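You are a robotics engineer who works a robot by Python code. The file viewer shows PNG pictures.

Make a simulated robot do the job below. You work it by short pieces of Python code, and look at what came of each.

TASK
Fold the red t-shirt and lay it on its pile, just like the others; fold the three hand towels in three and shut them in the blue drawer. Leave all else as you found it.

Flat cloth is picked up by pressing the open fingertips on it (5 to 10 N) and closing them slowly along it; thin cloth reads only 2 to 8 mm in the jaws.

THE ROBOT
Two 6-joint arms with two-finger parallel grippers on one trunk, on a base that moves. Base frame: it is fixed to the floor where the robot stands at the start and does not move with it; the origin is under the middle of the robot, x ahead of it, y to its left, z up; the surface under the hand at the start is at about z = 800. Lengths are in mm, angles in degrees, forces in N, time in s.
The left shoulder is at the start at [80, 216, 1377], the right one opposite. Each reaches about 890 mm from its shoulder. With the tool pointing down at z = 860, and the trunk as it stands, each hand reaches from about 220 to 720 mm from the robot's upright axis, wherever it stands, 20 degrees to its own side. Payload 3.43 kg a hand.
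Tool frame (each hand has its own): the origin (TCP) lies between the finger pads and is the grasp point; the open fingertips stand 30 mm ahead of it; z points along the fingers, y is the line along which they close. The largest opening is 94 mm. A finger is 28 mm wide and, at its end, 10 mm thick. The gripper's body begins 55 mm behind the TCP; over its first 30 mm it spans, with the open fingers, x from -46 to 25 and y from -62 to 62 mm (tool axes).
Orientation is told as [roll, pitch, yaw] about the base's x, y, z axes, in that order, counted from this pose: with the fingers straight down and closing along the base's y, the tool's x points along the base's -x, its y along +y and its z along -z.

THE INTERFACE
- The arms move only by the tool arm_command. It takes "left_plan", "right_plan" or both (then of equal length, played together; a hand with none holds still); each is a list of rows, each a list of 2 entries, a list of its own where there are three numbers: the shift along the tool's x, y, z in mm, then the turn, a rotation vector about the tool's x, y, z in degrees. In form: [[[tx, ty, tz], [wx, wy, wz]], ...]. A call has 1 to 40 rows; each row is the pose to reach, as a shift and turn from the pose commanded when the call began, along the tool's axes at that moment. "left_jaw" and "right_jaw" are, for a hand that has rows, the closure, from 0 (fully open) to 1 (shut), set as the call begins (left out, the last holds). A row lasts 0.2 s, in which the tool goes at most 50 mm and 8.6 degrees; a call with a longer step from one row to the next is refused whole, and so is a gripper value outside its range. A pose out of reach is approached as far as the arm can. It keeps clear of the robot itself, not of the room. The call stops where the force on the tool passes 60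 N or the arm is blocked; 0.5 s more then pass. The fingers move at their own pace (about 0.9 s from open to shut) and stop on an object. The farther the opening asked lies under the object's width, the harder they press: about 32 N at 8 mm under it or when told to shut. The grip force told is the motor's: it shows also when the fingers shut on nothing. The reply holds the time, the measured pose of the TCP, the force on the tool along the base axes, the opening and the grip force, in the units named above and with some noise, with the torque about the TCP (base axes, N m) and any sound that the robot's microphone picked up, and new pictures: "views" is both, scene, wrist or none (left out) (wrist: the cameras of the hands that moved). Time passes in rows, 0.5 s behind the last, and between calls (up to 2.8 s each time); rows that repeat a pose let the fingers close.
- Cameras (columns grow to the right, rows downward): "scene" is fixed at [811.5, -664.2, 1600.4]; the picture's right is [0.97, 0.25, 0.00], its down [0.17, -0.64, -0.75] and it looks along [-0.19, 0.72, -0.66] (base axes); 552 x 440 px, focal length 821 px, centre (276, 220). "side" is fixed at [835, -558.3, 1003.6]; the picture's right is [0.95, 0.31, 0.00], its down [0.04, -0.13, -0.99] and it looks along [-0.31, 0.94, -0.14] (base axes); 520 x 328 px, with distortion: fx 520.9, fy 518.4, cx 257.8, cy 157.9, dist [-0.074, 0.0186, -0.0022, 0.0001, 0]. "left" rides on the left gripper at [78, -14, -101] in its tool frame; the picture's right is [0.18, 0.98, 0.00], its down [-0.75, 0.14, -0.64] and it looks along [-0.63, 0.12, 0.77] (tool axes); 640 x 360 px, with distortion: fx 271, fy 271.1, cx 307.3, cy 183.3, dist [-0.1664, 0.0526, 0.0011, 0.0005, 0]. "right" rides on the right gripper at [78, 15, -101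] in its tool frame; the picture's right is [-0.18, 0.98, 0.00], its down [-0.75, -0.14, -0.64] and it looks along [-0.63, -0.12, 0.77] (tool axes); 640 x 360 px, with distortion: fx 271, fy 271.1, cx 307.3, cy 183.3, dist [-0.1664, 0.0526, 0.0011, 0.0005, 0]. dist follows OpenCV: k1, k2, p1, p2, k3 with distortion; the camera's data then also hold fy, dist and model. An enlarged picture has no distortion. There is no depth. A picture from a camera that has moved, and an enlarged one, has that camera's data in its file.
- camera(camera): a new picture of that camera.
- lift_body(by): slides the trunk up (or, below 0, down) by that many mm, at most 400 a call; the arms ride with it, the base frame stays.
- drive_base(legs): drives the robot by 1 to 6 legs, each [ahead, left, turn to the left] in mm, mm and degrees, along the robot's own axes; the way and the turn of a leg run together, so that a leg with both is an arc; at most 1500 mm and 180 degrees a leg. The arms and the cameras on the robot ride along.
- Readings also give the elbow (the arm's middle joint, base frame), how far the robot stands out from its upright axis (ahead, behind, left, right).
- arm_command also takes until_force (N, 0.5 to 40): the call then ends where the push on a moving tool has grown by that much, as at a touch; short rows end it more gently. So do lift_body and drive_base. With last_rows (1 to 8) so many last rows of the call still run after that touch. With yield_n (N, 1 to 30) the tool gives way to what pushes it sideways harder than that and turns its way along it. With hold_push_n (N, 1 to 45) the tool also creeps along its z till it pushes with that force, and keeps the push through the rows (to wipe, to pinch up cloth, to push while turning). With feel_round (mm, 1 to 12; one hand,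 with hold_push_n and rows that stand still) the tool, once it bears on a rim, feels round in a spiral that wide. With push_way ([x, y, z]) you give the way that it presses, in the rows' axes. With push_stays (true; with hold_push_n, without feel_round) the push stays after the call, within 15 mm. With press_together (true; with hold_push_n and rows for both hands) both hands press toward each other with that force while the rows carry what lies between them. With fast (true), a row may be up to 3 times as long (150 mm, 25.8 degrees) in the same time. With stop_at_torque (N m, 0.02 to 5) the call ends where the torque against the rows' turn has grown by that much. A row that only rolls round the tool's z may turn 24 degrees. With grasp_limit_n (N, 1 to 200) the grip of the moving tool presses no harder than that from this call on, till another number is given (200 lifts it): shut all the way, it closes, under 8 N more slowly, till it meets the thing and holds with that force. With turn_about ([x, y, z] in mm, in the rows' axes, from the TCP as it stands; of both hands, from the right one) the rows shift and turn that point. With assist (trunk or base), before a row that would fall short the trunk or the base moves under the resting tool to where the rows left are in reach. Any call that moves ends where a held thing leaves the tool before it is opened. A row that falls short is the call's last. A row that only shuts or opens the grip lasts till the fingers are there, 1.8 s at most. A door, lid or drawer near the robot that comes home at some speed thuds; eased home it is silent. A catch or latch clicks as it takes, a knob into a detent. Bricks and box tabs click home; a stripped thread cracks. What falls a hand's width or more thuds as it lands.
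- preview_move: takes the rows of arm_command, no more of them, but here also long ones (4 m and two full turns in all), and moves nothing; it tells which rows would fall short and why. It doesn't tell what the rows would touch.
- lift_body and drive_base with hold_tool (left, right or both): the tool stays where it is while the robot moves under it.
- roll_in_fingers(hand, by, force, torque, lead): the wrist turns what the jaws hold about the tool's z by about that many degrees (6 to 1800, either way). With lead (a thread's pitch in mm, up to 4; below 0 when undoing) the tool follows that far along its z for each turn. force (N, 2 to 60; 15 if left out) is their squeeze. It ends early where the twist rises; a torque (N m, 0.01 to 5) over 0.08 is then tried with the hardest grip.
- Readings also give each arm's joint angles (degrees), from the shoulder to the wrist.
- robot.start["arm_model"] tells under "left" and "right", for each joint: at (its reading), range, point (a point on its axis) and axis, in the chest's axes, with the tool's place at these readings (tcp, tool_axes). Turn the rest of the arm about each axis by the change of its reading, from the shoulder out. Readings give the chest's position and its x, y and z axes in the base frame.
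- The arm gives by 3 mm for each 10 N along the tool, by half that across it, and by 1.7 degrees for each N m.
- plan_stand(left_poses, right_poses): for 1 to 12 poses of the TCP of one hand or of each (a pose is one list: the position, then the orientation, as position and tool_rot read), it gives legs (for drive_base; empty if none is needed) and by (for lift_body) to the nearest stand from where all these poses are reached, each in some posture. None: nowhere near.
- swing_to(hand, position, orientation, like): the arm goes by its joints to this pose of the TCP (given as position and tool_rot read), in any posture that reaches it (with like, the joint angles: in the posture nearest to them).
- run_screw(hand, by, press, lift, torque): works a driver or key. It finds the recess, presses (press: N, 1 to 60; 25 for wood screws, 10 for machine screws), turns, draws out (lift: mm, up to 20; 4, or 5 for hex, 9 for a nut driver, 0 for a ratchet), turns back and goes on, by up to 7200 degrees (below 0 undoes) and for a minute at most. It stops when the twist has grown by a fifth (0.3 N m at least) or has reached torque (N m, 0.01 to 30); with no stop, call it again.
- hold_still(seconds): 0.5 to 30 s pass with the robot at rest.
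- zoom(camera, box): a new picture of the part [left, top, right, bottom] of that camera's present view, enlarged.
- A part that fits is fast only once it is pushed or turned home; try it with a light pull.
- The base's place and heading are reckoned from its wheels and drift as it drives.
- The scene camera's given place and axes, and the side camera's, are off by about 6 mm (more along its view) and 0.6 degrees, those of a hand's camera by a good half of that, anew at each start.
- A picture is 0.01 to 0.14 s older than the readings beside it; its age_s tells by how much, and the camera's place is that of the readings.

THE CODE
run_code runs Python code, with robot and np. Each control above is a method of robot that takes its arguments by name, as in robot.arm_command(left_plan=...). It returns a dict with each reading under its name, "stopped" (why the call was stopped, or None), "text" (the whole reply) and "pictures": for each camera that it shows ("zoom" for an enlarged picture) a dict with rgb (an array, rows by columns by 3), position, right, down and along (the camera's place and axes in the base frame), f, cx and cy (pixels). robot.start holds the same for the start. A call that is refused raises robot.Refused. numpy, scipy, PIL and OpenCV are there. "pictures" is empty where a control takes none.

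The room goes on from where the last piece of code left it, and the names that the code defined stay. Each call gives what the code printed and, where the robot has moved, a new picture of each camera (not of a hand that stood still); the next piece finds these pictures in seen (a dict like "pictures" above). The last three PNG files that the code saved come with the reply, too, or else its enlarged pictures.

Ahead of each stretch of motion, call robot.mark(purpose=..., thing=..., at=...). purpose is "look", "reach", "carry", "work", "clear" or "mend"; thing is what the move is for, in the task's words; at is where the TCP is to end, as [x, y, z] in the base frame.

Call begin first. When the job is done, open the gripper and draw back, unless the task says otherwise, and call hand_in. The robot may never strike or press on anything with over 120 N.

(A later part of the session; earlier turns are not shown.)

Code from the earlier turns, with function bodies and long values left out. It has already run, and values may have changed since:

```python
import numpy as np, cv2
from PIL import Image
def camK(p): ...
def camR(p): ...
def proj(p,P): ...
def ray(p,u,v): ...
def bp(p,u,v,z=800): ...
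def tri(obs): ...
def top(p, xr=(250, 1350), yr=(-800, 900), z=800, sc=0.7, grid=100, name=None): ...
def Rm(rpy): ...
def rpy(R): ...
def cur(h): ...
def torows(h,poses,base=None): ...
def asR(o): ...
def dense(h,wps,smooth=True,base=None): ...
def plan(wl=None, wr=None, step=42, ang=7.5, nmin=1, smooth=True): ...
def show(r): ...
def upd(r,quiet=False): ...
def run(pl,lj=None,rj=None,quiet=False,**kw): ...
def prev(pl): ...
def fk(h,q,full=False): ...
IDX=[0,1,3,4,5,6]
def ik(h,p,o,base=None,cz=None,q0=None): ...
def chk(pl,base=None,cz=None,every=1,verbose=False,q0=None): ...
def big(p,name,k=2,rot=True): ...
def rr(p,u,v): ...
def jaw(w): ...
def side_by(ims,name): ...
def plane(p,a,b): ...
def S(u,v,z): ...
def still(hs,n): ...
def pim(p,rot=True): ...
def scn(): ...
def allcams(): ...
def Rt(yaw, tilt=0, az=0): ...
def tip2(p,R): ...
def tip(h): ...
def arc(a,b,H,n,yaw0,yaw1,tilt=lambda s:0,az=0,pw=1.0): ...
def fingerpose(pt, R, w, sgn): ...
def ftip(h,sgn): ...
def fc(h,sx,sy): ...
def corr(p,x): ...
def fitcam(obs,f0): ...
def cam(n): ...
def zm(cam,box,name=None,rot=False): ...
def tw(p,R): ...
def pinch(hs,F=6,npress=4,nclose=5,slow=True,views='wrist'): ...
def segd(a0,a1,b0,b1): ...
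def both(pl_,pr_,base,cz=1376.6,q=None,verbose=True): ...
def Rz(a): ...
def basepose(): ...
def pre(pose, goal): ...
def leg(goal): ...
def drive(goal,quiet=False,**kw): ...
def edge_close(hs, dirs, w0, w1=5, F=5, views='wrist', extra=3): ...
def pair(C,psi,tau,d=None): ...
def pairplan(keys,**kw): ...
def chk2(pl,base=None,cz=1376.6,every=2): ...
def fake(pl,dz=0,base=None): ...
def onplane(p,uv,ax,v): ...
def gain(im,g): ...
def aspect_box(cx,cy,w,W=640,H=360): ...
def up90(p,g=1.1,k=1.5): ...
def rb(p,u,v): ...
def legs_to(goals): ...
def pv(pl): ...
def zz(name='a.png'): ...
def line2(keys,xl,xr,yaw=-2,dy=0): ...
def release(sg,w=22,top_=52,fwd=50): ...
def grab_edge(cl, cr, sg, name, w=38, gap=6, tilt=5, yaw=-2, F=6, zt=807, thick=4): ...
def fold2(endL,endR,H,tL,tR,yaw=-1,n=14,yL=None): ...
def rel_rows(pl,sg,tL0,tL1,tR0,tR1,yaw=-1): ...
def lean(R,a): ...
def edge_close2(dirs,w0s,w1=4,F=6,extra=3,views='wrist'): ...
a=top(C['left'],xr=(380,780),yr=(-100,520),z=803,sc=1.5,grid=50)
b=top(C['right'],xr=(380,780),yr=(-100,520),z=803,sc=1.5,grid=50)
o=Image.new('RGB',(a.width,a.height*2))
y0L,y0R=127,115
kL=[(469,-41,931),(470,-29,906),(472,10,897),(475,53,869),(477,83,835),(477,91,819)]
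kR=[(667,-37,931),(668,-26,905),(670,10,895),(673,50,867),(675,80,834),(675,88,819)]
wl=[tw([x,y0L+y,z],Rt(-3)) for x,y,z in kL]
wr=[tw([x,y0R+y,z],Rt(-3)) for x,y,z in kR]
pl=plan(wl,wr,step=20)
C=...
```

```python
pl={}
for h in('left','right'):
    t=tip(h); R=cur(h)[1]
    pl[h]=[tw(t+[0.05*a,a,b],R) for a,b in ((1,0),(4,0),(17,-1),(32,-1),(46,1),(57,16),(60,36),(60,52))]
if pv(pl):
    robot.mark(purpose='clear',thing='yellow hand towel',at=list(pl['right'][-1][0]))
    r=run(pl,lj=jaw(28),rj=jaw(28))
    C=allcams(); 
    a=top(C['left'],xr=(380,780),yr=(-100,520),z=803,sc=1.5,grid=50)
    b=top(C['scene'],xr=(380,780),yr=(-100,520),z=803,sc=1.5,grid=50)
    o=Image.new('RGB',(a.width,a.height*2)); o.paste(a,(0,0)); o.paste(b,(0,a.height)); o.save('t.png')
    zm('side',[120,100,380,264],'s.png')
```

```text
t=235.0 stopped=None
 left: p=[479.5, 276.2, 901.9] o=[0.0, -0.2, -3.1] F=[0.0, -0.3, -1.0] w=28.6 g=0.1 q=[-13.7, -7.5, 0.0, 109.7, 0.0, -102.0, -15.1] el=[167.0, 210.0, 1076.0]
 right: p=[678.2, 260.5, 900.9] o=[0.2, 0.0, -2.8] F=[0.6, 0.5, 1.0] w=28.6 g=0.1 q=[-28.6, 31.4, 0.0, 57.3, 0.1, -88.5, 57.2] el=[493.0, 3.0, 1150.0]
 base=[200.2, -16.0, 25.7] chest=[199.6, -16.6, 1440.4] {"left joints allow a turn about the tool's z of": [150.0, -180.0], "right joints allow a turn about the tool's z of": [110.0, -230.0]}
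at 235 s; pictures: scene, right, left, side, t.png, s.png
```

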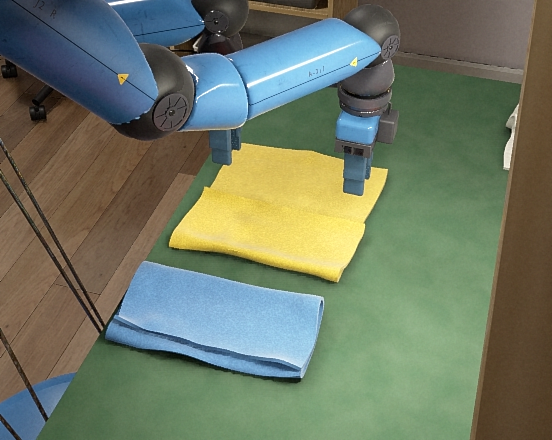

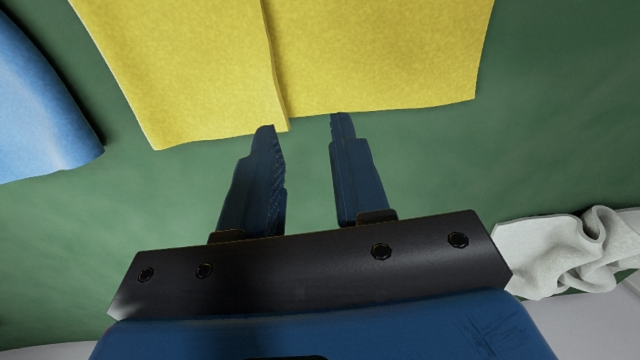

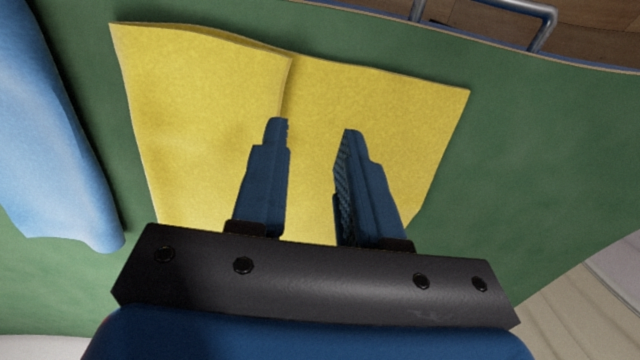

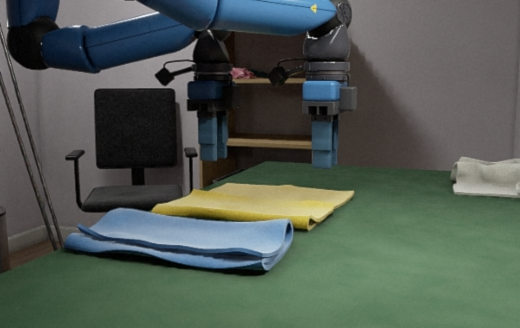

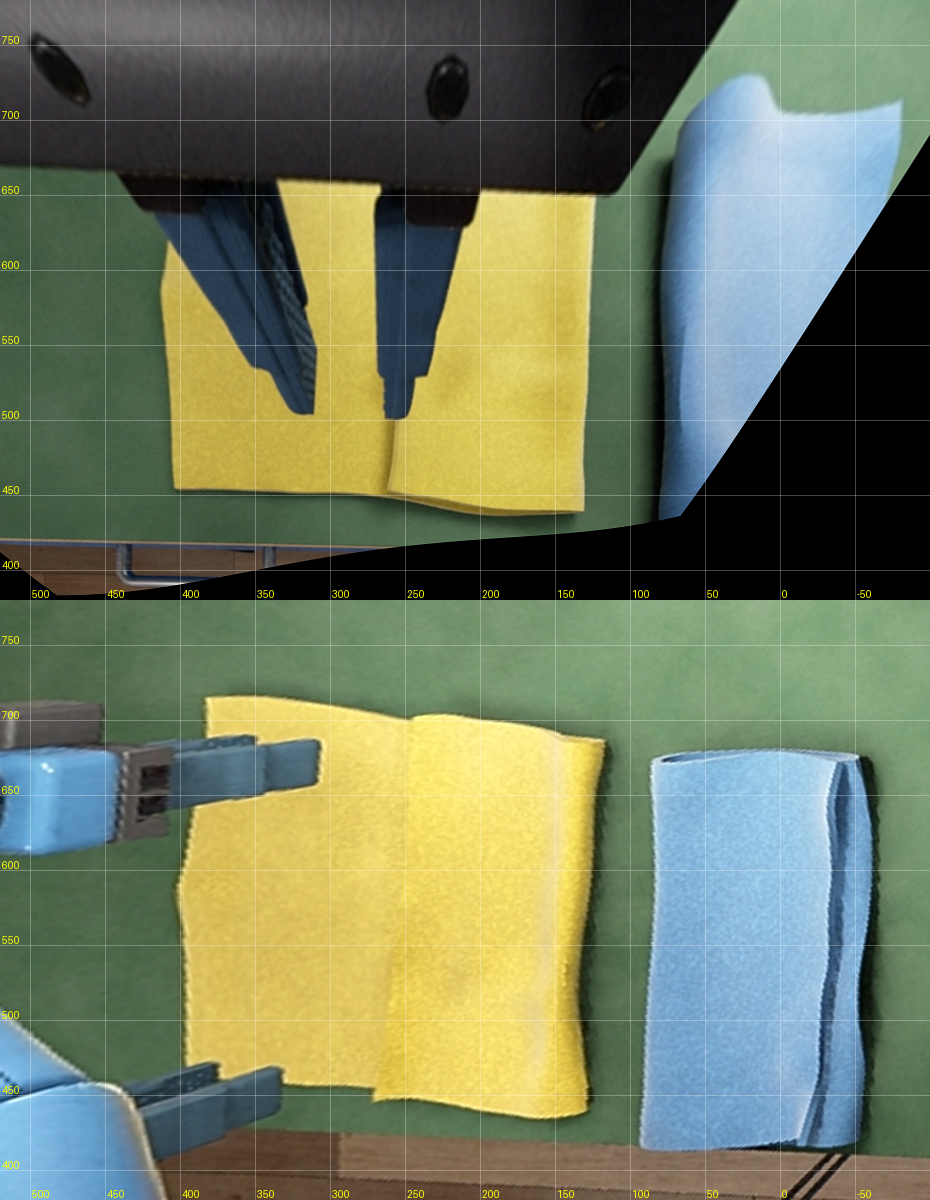

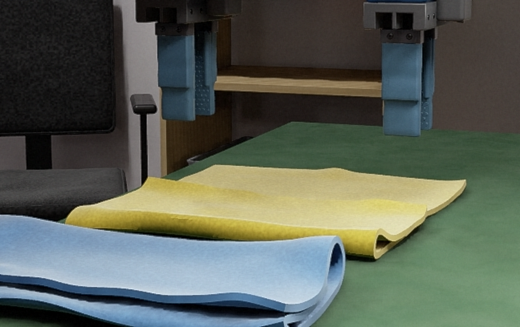

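```python
robot.mark(purpose='reach',thing='free end of the yellow hand towel',at=[678,405,901])
r=drive([202,130,25.5],quiet=True); print(basepose(),cur('left')[0],cur('right')[0])
C=allcams()
a=top(C['left'],xr=(400,760),yr=(200,520),z=804,sc=2,grid=20)
b=top(C['right'],xr=(400,760),yr=(200,520),z=804,sc=2,grid=20)
side_by([a,b],'t.png')
```

```text
[201.4 134.5  25.4] [483.1 423.4 901.1] [681.8 407.6 900.6]
at 237 s; pictures: scene, right, left, side, t.png
```

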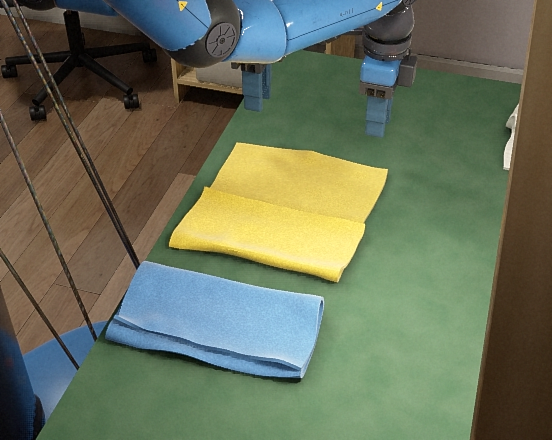

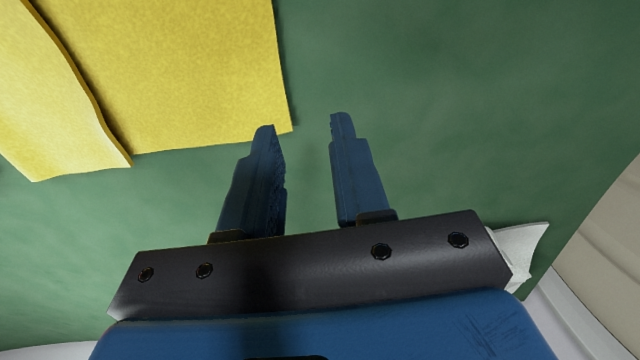

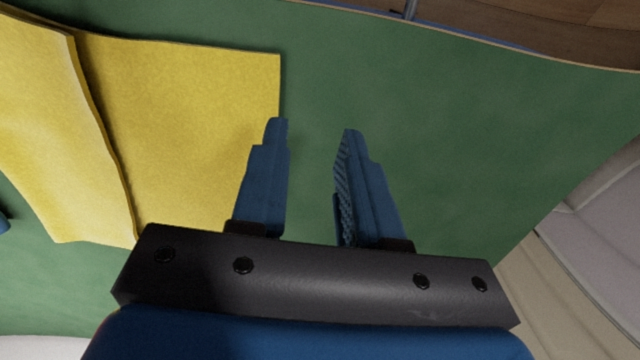

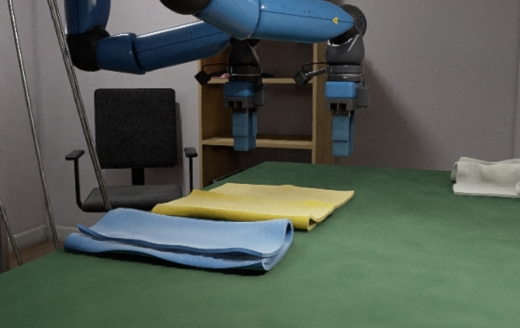

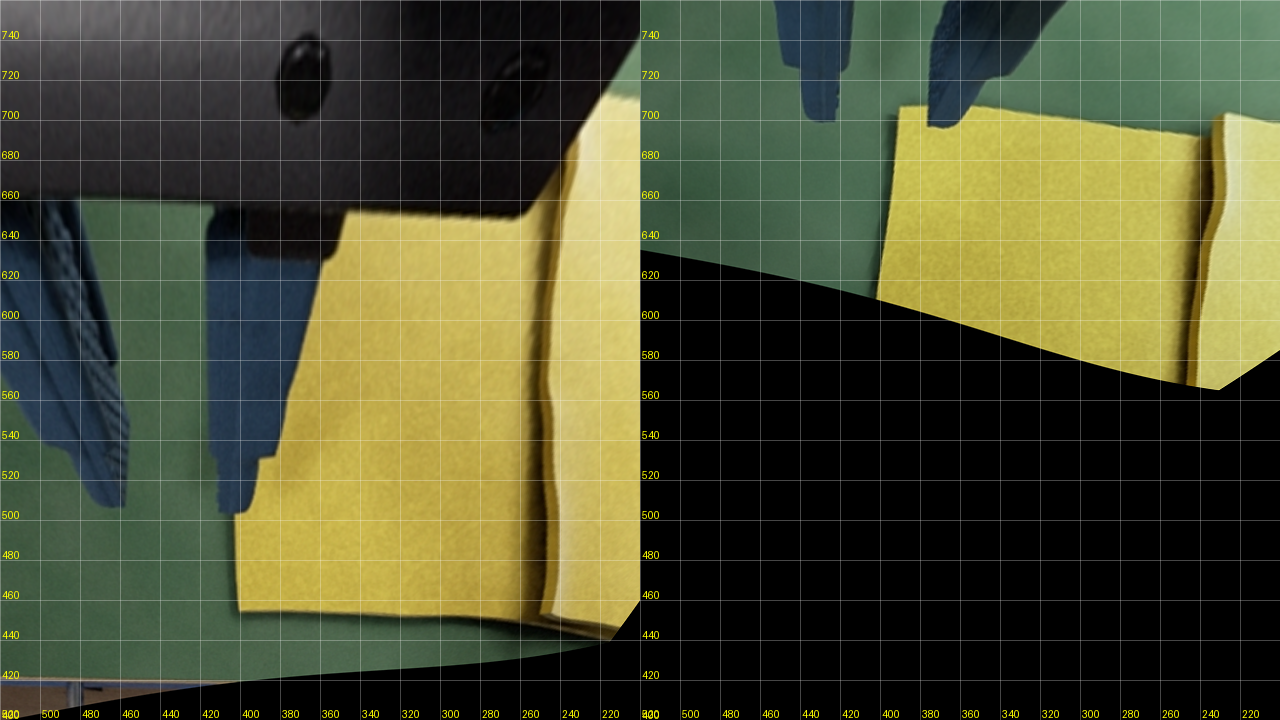

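```python
r=grab_edge([476,402],[686,392.5],+1,'yellow hand towel',w=38,gap=6.5)
```

```text
[475.4, 390.2, 832.3] [1.8, 0.6, 1.7] [685.9, 380.9, 832.4] [0.5, 1.4, 6.3]
t=241.1 stopped=None
 left: p=[474.6, 373.0, 833.0] o=[-4.7, -0.2, -2.1] F=[-1.2, 3.0, 5.5] w=3.7 g=31.3 q=[-19.5, -9.3, 0.0, 98.8, 4.7, -90.1, -8.1] el=[160.0, 357.0, 1077.0]
 right: p=[684.9, 364.1, 833.7] o=[-4.6, -0.1, -2.2] F=[-0.2, 1.8, 5.7] w=4.6 g=32.1 q=[-26.7, 31.4, 0.0, 44.6, -2.8, -79.7, 55.0] el=[502.0, 144.0, 1151.0]
 base=[201.4, 134.1, 25.4] chest=[201.2, 130.1, 1440.5] {"left joints allow a turn about the tool's z of": [160.0, -180.0], "right joints allow a turn about the tool's z of": [110.0, -220.0]}
at 241 s; pictures: scene, right, left, side, a.png
```

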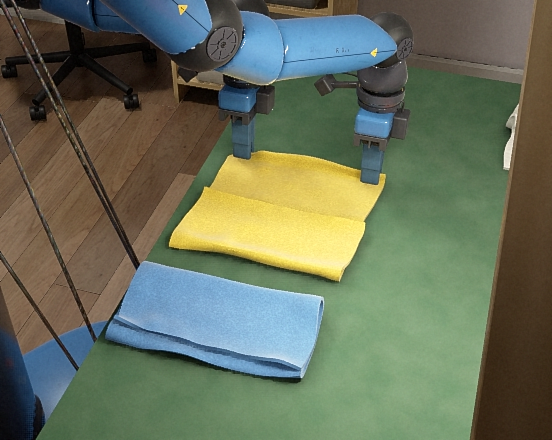

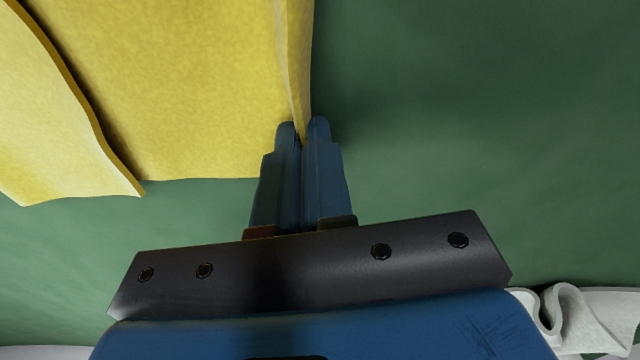

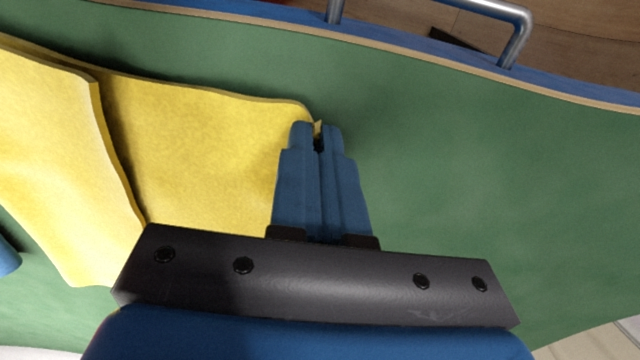

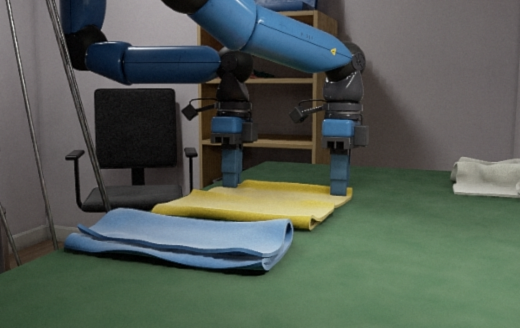

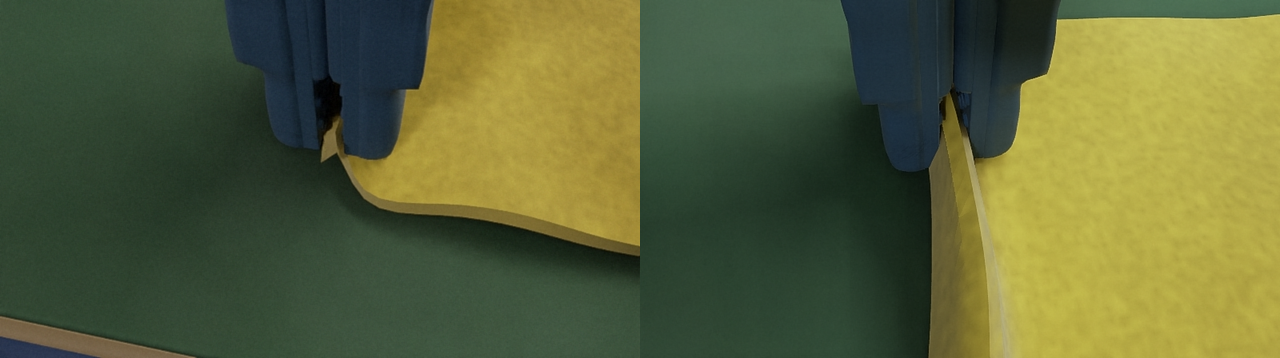

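```python
pl=fold2([461,168,824],[670,159,824],888,10,-10,yaw=-2)
rl=rel_rows(pl,-1,10,12,-10,0,yaw=-2)
ok=pv({h:pl[h]+rl[h] for h in pl})
if ok:
    robot.mark(purpose='work',thing='fold the yellow hand towel',at=list(pl['right'][-1][0]))
    r=run(pl)
    C=allcams(); top(C['scene'],xr=(380,780),yr=(-100,520),z=815,sc=1.5,grid=50,name='t.png'); zz()
    zm('side',[120,100,380,264],'s.png')
```

```text
t=244.6 stopped=None
 left: p=[461.4, 173.0, 852.2] o=[-10.0, 0.1, -1.9] F=[-0.2, 0.2, 3.4] w=3.7 g=31.7 q=[-53.7, -5.7, 0.0, 98.4, 9.0, -88.4, 26.3] el=[182.0, 359.0, 1076.0]
 right: p=[670.2, 153.2, 852.2] o=[9.7, 0.0, -1.9] F=[1.4, -0.2, 0.7] w=4.4 g=31.4 q=[-0.7, -3.0, 0.0, 95.7, 8.6, -88.0, 28.1] el=[383.0, -22.0, 1077.0]
 base=[201.4, 134.1, 25.4] chest=[201.8, 130.5, 1440.5] {"left joints allow a turn about the tool's z of": [190.0, -140.0], "right joints allow a turn about the tool's z of": [140.0, -200.0]}
at 245 s; pictures: scene, right, left, side, t.png, a.png, s.png
```

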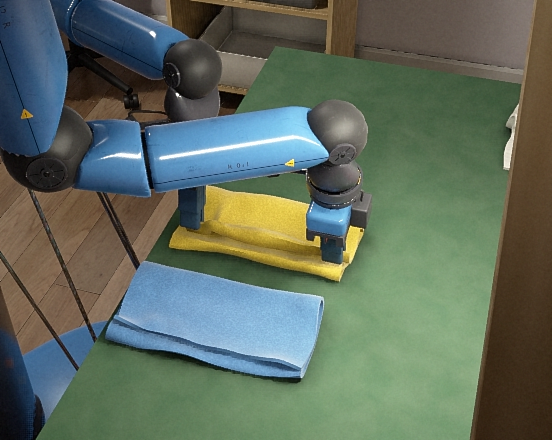

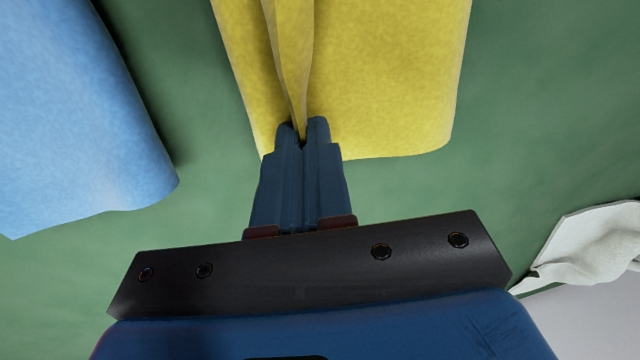

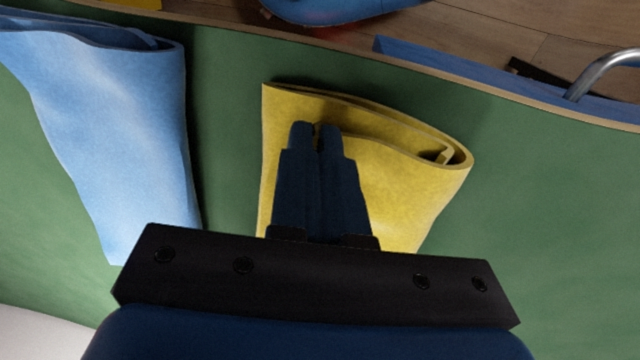

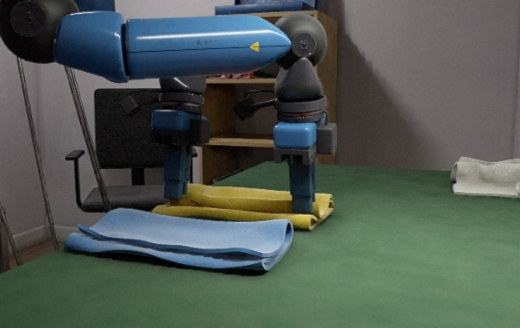

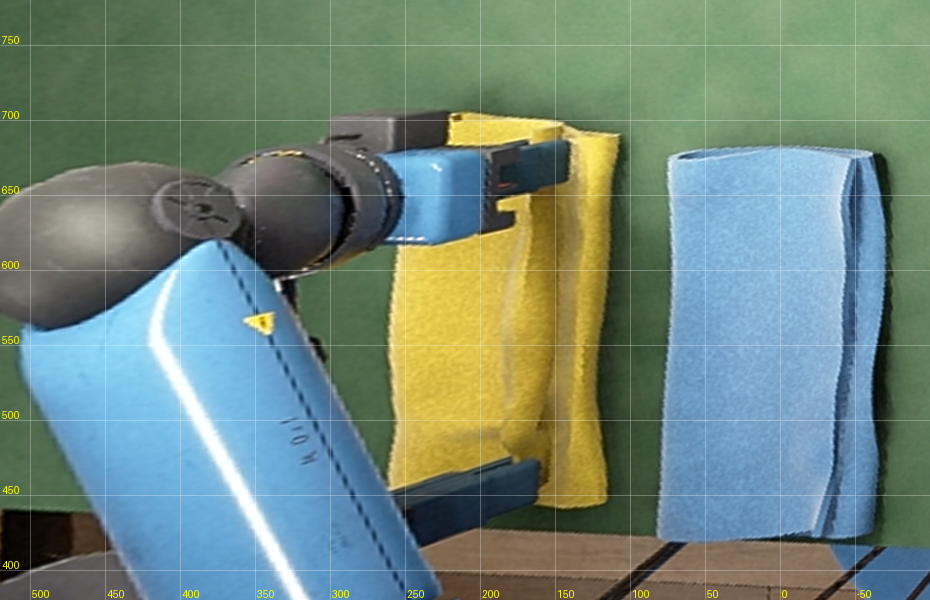

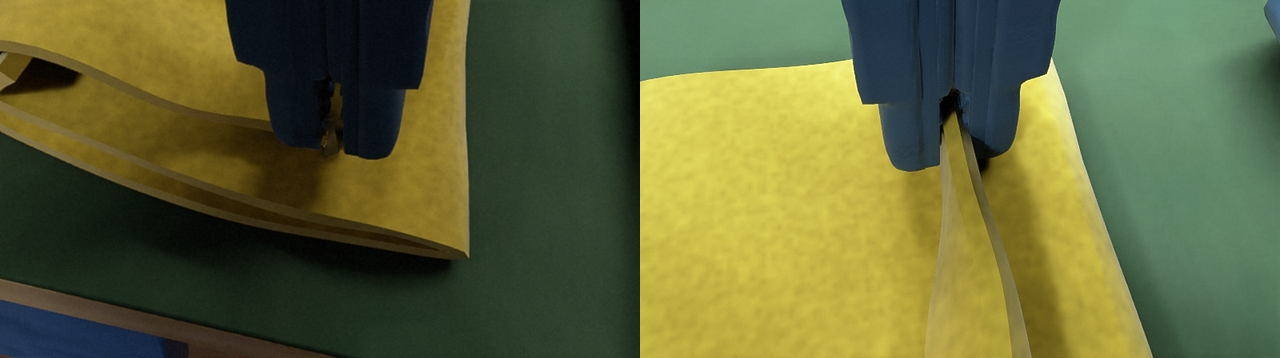

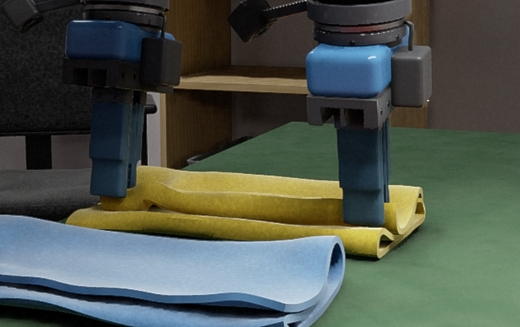

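```python
pl={'left':[tw([455,163,823],Rt(-2,10,-92)),tw([451,158,822],Rt(-2,10,-92))],'right':[tw([666,158,823],Rt(-2,-10,-92)),tw([663,156,823],Rt(-2,-10,-92))]}
rl=rel_rows(pl,-1,10,13,-10,0,yaw=-2)
if pv({h:pl[h]+rl[h] for h in pl}):
    robot.mark(purpose='work',thing='fold the yellow hand towel',at=list(pl['right'][-1][0]))
    r=run(pl,quiet=True)
    robot.mark(purpose='clear',thing='yellow hand towel',at=list(rl['right'][-1][0]))
    r=run(rl,lj=jaw(28),rj=jaw(28))
    C=allcams(); top(C['scene'],xr=(380,780),yr=(-100,520),z=815,sc=1.5,grid=50,name='t.png')
    zm('side',[120,100,380,264],'s.png')
```

```text
t=247.4 stopped=None
 left: p=[450.3, 154.9, 903.2] o=[-12.5, -0.1, -2.0] F=[1.0, -2.1, -2.1] w=27.7 g=0.0 q=[-56.1, -6.6, 0.0, 108.1, 11.0, -95.3, 30.2] el=[177.0, 362.0, 1076.0]
 right: p=[662.4, 144.2, 905.2] o=[3.1, 0.0, -1.9] F=[0.8, -1.0, -0.7] w=28.6 g=0.0 q=[-3.5, -2.8, 0.0, 105.4, 2.7, -101.0, 31.5] el=[384.0, -21.0, 1077.0]
 base=[201.4, 134.1, 25.4] chest=[202.2, 129.6, 1440.4] {"left joints allow a turn about the tool's z of": [200.0, -140.0], "right joints allow a turn about the tool's z of": [140.0, -200.0]}
at 247 s; pictures: scene, right, left, side, t.png, s.png
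```

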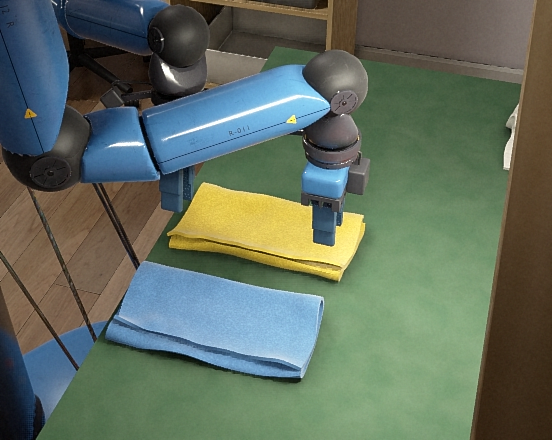

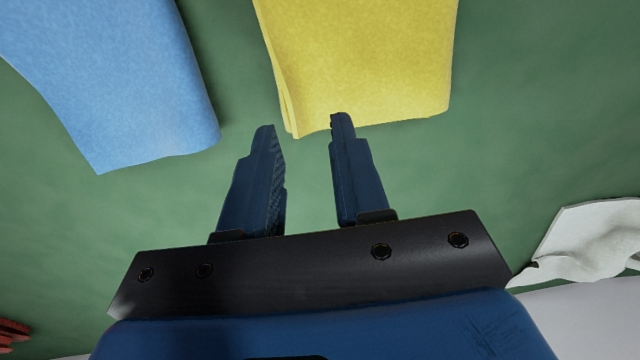

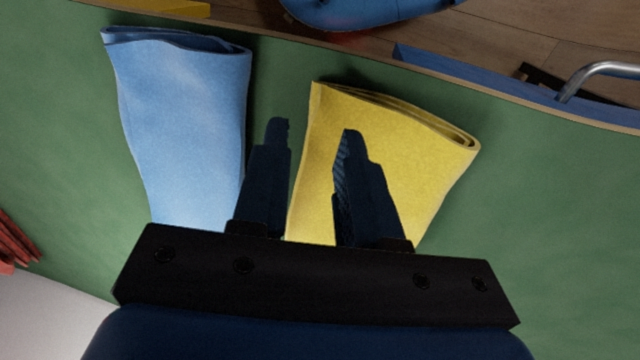

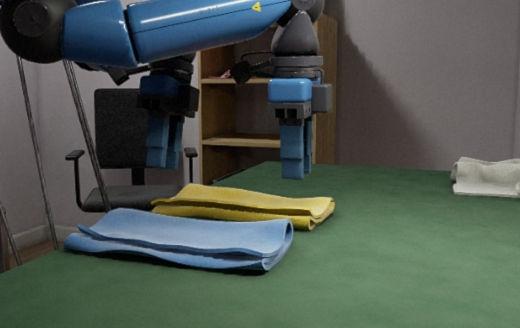

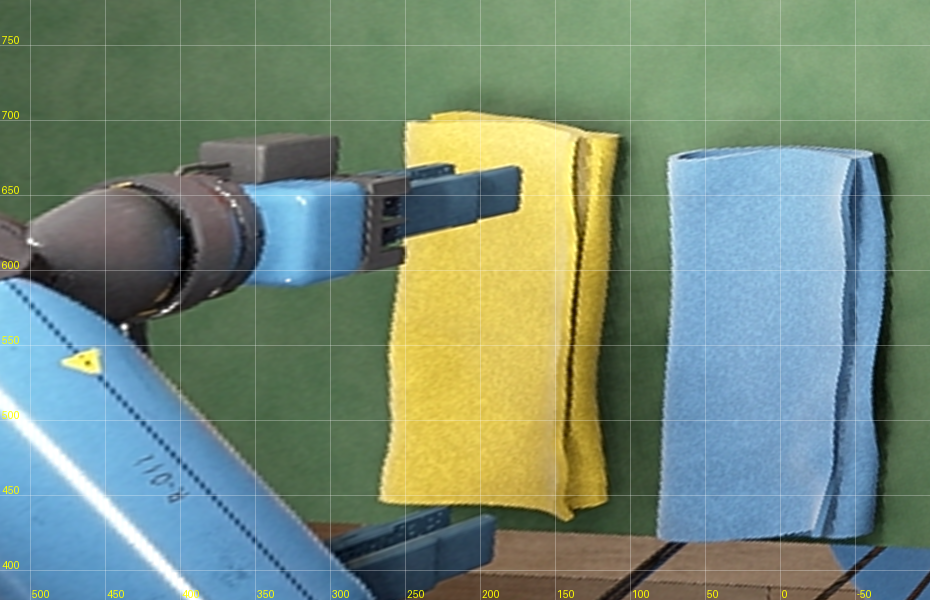

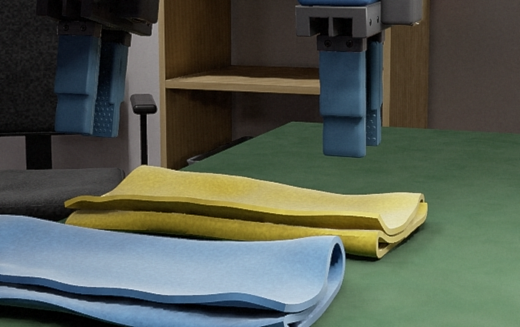

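```python
for yb in (380,410,440):
    for t in (15,22,30):
        p,R=tw([905,545,806],Rt(0,t,20))
        q,e,P=ik('right',p,R,base=[203,yb,25.5],cz=1440)
        print(yb,t,round(e,1),np.round(q[IDX]))
for x in (520,540,560):
    both(tw([420,700,900],Rt(10)),tw([x,545,812],Rt(0,0,20)),[203,410,25.5],1440)
both(tw([520,450,806],Rt(-2)),tw([720,435,806],Rt(-2)),[203,410,25.5],1440)
```

```text
380 15 14.0 [ -7.  48.  12.  -4. -45.  35.]
380 22 0.0 [ -8.  44.  17.  -7. -40.  38.]
380 30 0.0 [ -8.  33.  36. -11. -40.  40.]
410 15 2.5 [ -4.  48.  12.  -4. -45.  32.]
410 22 0.0 [ -5.  35.  35.  -5. -49.  33.]
410 30 0.0 [ -5.  28.  44.  -8. -43.  35.]
440 15 0.0 [ -1.  39.  31.  -2. -54.  28.]
440 22 0.0 [ -2.  31.  43.  -3. -52.  29.]
440 30 0.0 [ -2.  25.  51.  -5. -46.  31.]
[203, 410, 25.5] err 0 0 gap 157 [ -11.  -17.    0.  123.    0. -106.   -4.] [-37.  -4.   0.  95.   0. -91.  63.] elb [ 115.  622. 1083.] [ 374.  262. 1076.]
[203, 410, 25.5] err 0 0 gap 161 [ -11.  -17.    0.  123.    0. -106.   -4.] [-34.  -2.   0.  93.   0. -91.  60.] elb [ 115.  622. 1083.] [ 380.  270. 1077.]
[203, 410, 25.5] err 0 0 gap 167 [ -11.  -17.    0.  123.    0. -106.   -4.] [-31.  -0.   0.  92.   0. -91.  57.] elb [ 115.  622. 1083.] [ 386.  278. 1078.]
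[203, 410, 25.5] err 0 0 gap 109 [-55.   5.   0.  84.   0. -89.  27.] [ -2.   7.   0.  82.  -0. -89.  30.] elb [ 243.  605. 1083.] [ 440.  288. 1085.]
at 247 s; pictures: none, as the robot has not moved
```

```python
robot.mark(purpose='reach',thing='white hand towel',at=[662,430,905])
r=drive([201,420,25.5],quiet=True); print(basepose(),cur('left')[0],cur('right')[0])
wl=[tw([440,560,895],Rt(4)),tw([430,680,900],Rt(10))]
wr=[tw([770,485,895],Rt(0,10,20)),tw([872,535,890],Rt(0,22,20))]
pl=plan(wl,wr,step=44)
chk2(pl,cz=1440.4)
if pv(pl):
    robot.mark(purpose='reach',thing='white hand towel',at=list(wr[-1][0]))
    r=run(pl,rj=jaw(70),lj=jaw(42))
    C=allcams(); top(C['right'],xr=(780,1130),yr=(360,720),z=805,sc=2.4,grid=20,name='t.png')
    zm('side',[390,120,520,202],'s.png')
```

```text
[198.8 415.4  25.8] [448.4 445.  902.9] [660.1 435.2 904.9]
0 [446. 482. 912.] err 0 0 gap 173 [ -52.   -9.  112.    8. -100.   28.] [ -4.   2. 101.   1. -99.  31.]
2 [440. 561. 925.] err 0 0 gap 225 [ -43.  -12.  118.    0. -106.   22.] [ -5.  11.  91.  -2. -93.  30.]
4 [433. 640. 929.] err 0 0 gap 297 [ -27.  -15.  121.    0. -106.    9.] [ -5.  19.  79.  -3. -80.  30.]
5 [430. 680. 930.] err 0 0 gap 333 [ -18.  -15.  122.    0. -106.    2.] [ -5.  23.  72.  -4. -73.  31.]
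t=251.6 stopped=None
 left: p=[430.0, 679.3, 929.7] o=[0.0, -0.2, 9.8] F=[-0.1, -2.9, -0.4] w=41.7 g=0.1 q=[-18.4, -15.8, 0.0, 122.0, 0.0, -106.0, 2.6] el=[116.0, 639.0, 1082.0]
 right: p=[862.8, 530.3, 918.3] o=[7.9, -20.3, -1.4] F=[-1.1, 0.5, 0.4] w=69.5 g=0.0 q=[-4.2, 22.3, 0.0, 72.6, -3.7, -73.4, 30.3] el=[514.0, 344.0, 1119.0]
 base=[198.8, 415.1, 25.8] chest=[200.4, 418.5, 1440.4] {"left joints allow a turn about the tool's z of": [170.0, -170.0], "right joints allow a turn about the tool's z of": [140.0, -200.0]}
at 252 s; pictures: scene, right, left, side, t.png, s.png
```

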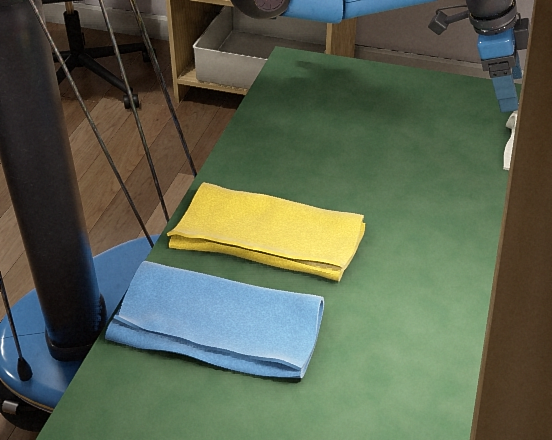

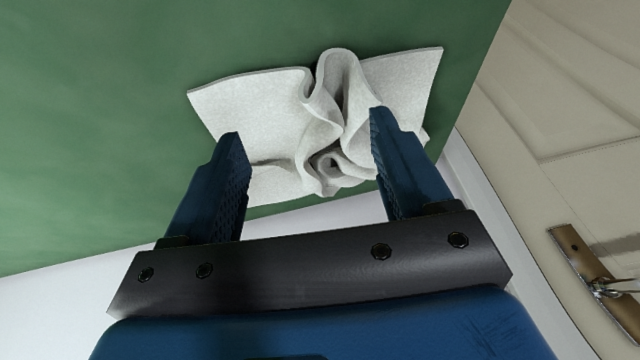

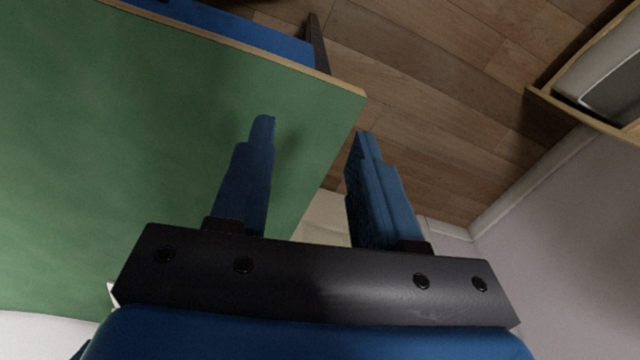

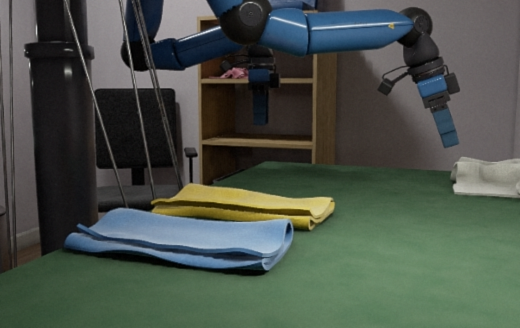

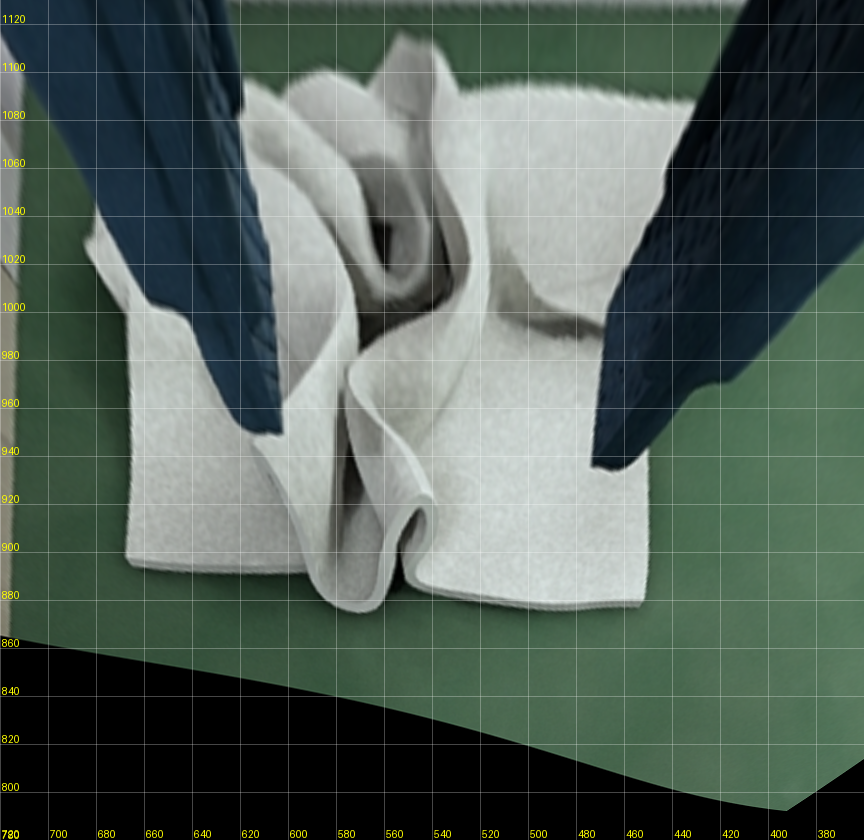

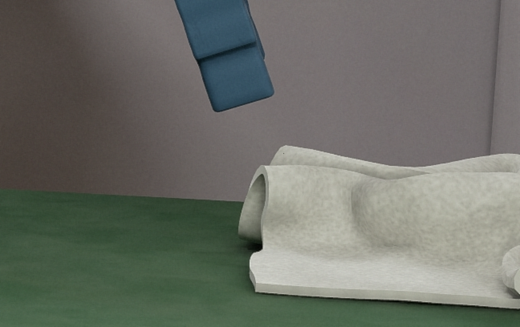

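```python
R=Rt(0,22,0)
wr=[tw([893,566,858],R),tw([908,570,816],R)]
pl=plan(None,wr,step=22)
print(ik('right',*wr[-1])[:2])
if pv(pl):
    robot.mark(purpose='reach',thing='white hand towel',at=list(wr[-1][0]))
    r=run(pl,rj=jaw(78),views='wrist')
    zm('side',[390,120,520,202],'s.png'); zm('right',[160,20,480,200],'a.png')
```

```text
(array([ -8.8,  47.8,   0. ,  12.5, -18. , -43.1,  45.9]), 2.656707260884211)
t=253.1 stopped=None
 left: p=[429.9, 679.3, 929.4] o=[0.2, -0.2, 9.8] F=[-1.2, -1.5, 0.8] w=41.7 g=0.1 q=[-18.6, -15.8, 0.0, 122.0, -0.2, -105.9, 2.7] el=[116.0, 639.0, 1082.0]
 right: p=[896.0, 569.7, 843.9] o=[-0.1, -22.3, 0.1] F=[0.8, 0.4, 1.9] w=77.5 g=0.0 q=[-8.8, 45.3, 0.0, 17.5, -17.5, -45.5, 44.9] el=[599.0, 419.0, 1212.0]
 base=[198.8, 415.1, 25.8] chest=[200.2, 418.7, 1440.4] {"right joints allow a turn about the tool's z of": [120.0, -220.0]}
at 253 s; pictures: scene, right, side, s.png, a.png
```

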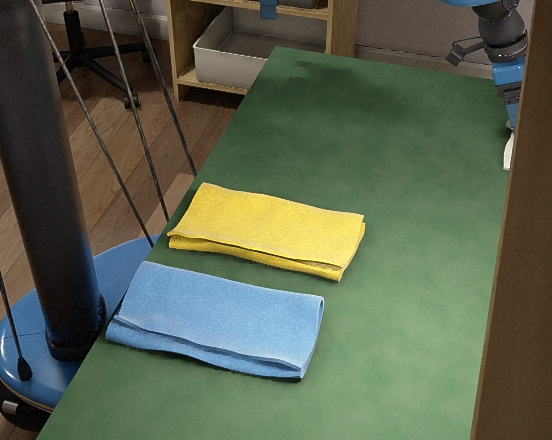

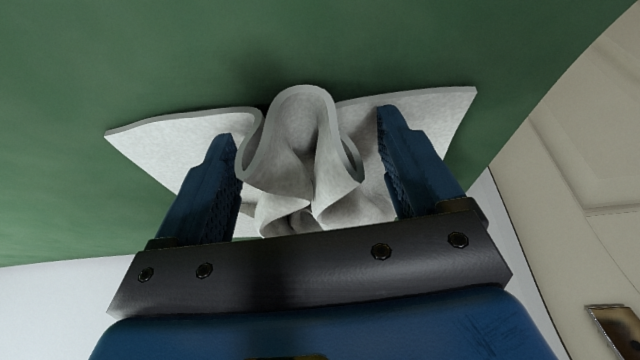

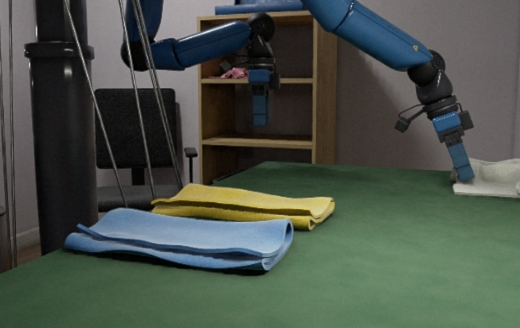

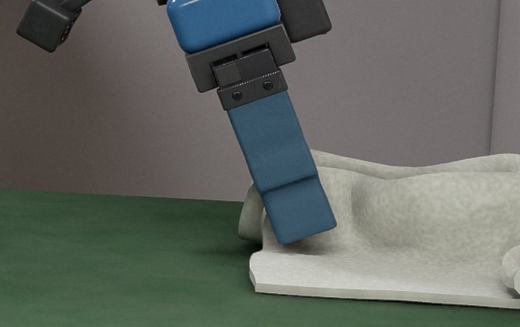

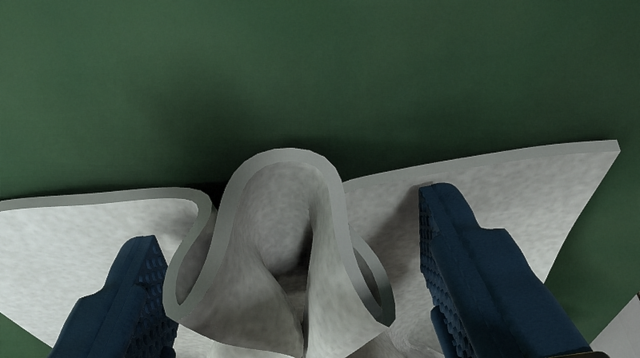

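```python
wr=[tw([860,570,820],Rt(0,20,0)),tw([700,568,819],Rt(0,10,0)),tw([520,562,817],Rt(0,0,0))]
pl=plan(None,wr,step=40)
for p in pl['right'][-3:]: both(cur('left'),p,basepose().round(1).tolist(),1440.4)
ok=pv(pl)
if ok:
    robot.mark(purpose='work',thing='grip the white hand towel',at=list(cur('right')[0]))
    r=run(still(['right'],1),rj=1,grasp_limit_n=200)
```

```text
[198.8, 415.1, 25.8] err 0 0 gap 139 [ -18.  -15.    0.  122.   -0. -106.    2.] [-29.   3.   0.  88.  -4. -89.  55.] elb [ 117.  636. 1081.] [ 398.  304. 1081.]
[198.8, 415.1, 25.8] err 0 0 gap 124 [ -18.  -15.    0.  122.   -0. -106.    2.] [-33.   1.   0.  91.  -2. -91.  59.] elb [ 117.  636. 1081.] [ 386.  291. 1079.]
[198.8, 415.1, 25.8] err 0 0 gap 118 [ -18.  -15.    0.  122.   -0. -106.    2.] [-37.  -2.   0.  94.   0. -92.  63.] elb [ 117.  636. 1081.] [ 376.  278. 1077.]
t=255.1 stopped=None
 left: p=[429.7, 678.9, 929.6] o=[0.2, -0.2, 9.8] F=[-0.3, -1.5, 0.5] w=41.7 g=0.1 q=[-18.6, -15.8, 0.0, 122.0, -0.2, -106.0, 2.6] el=[116.0, 639.0, 1082.0]
 right: p=[895.6, 569.8, 844.1] o=[-0.1, -22.4, 0.2] F=[-1.0, 0.2, 0.4] w=10.9 g=29.1 q=[-8.9, 45.1, 0.0, 17.8, -17.6, -45.6, 44.9] el=[598.0, 419.0, 1211.0]
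 base=[198.7, 415.1, 25.8] chest=[199.9, 418.1, 1440.4] {"right joints allow a turn about the tool's z of": [120.0, -220.0]}
at 255 s; pictures: scene, right, side
```

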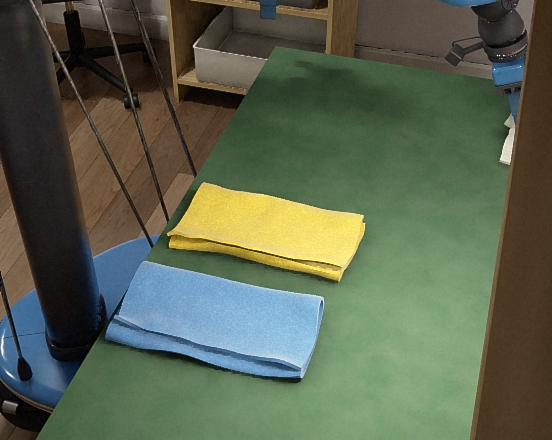

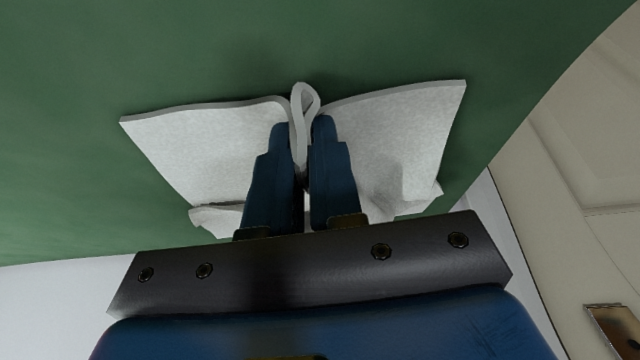

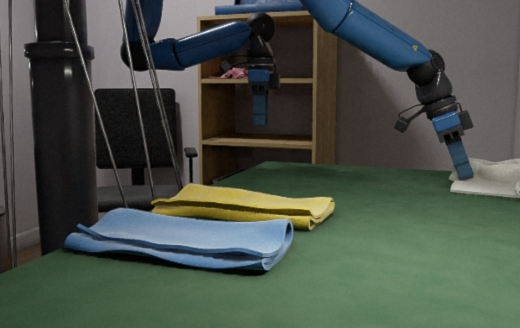

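```python
wr=[tw([860,570,820],Rt(0,20,0)),tw([700,568,820],Rt(0,12,0)),tw([524,562,819],Rt(0,4,0))]
pl=plan(None,wr,step=40)
if pv(pl):
    robot.mark(purpose='carry',thing='white hand towel',at=list(wr[-1][0]))
    r=run(pl)
    C=allcams(); top(C['scene'],xr=(400,850),yr=(200,750),z=805,sc=1.8,grid=50,name='t.png')
```

```text
t=257.8 stopped=None
 left: p=[429.4, 678.7, 929.8] o=[0.2, -0.3, 9.8] F=[-0.5, -2.6, 0.9] w=41.7 g=0.0 q=[-18.6, -15.8, 0.0, 122.0, -0.2, -106.0, 2.6] el=[116.0, 639.0, 1082.0]
 right: p=[521.7, 563.0, 849.9] o=[0.0, -4.0, 0.0] F=[1.8, 1.4, 0.9] w=10.9 g=29.0 q=[-39.3, -3.1, 0.0, 95.8, -3.6, -91.0, 64.8] el=[373.0, 274.0, 1077.0]
 base=[198.7, 415.1, 25.8] chest=[199.3, 417.8, 1440.5] {"right joints allow a turn about the tool's z of": [100.0, -230.0]}
at 258 s; pictures: scene, right, side, t.png
```

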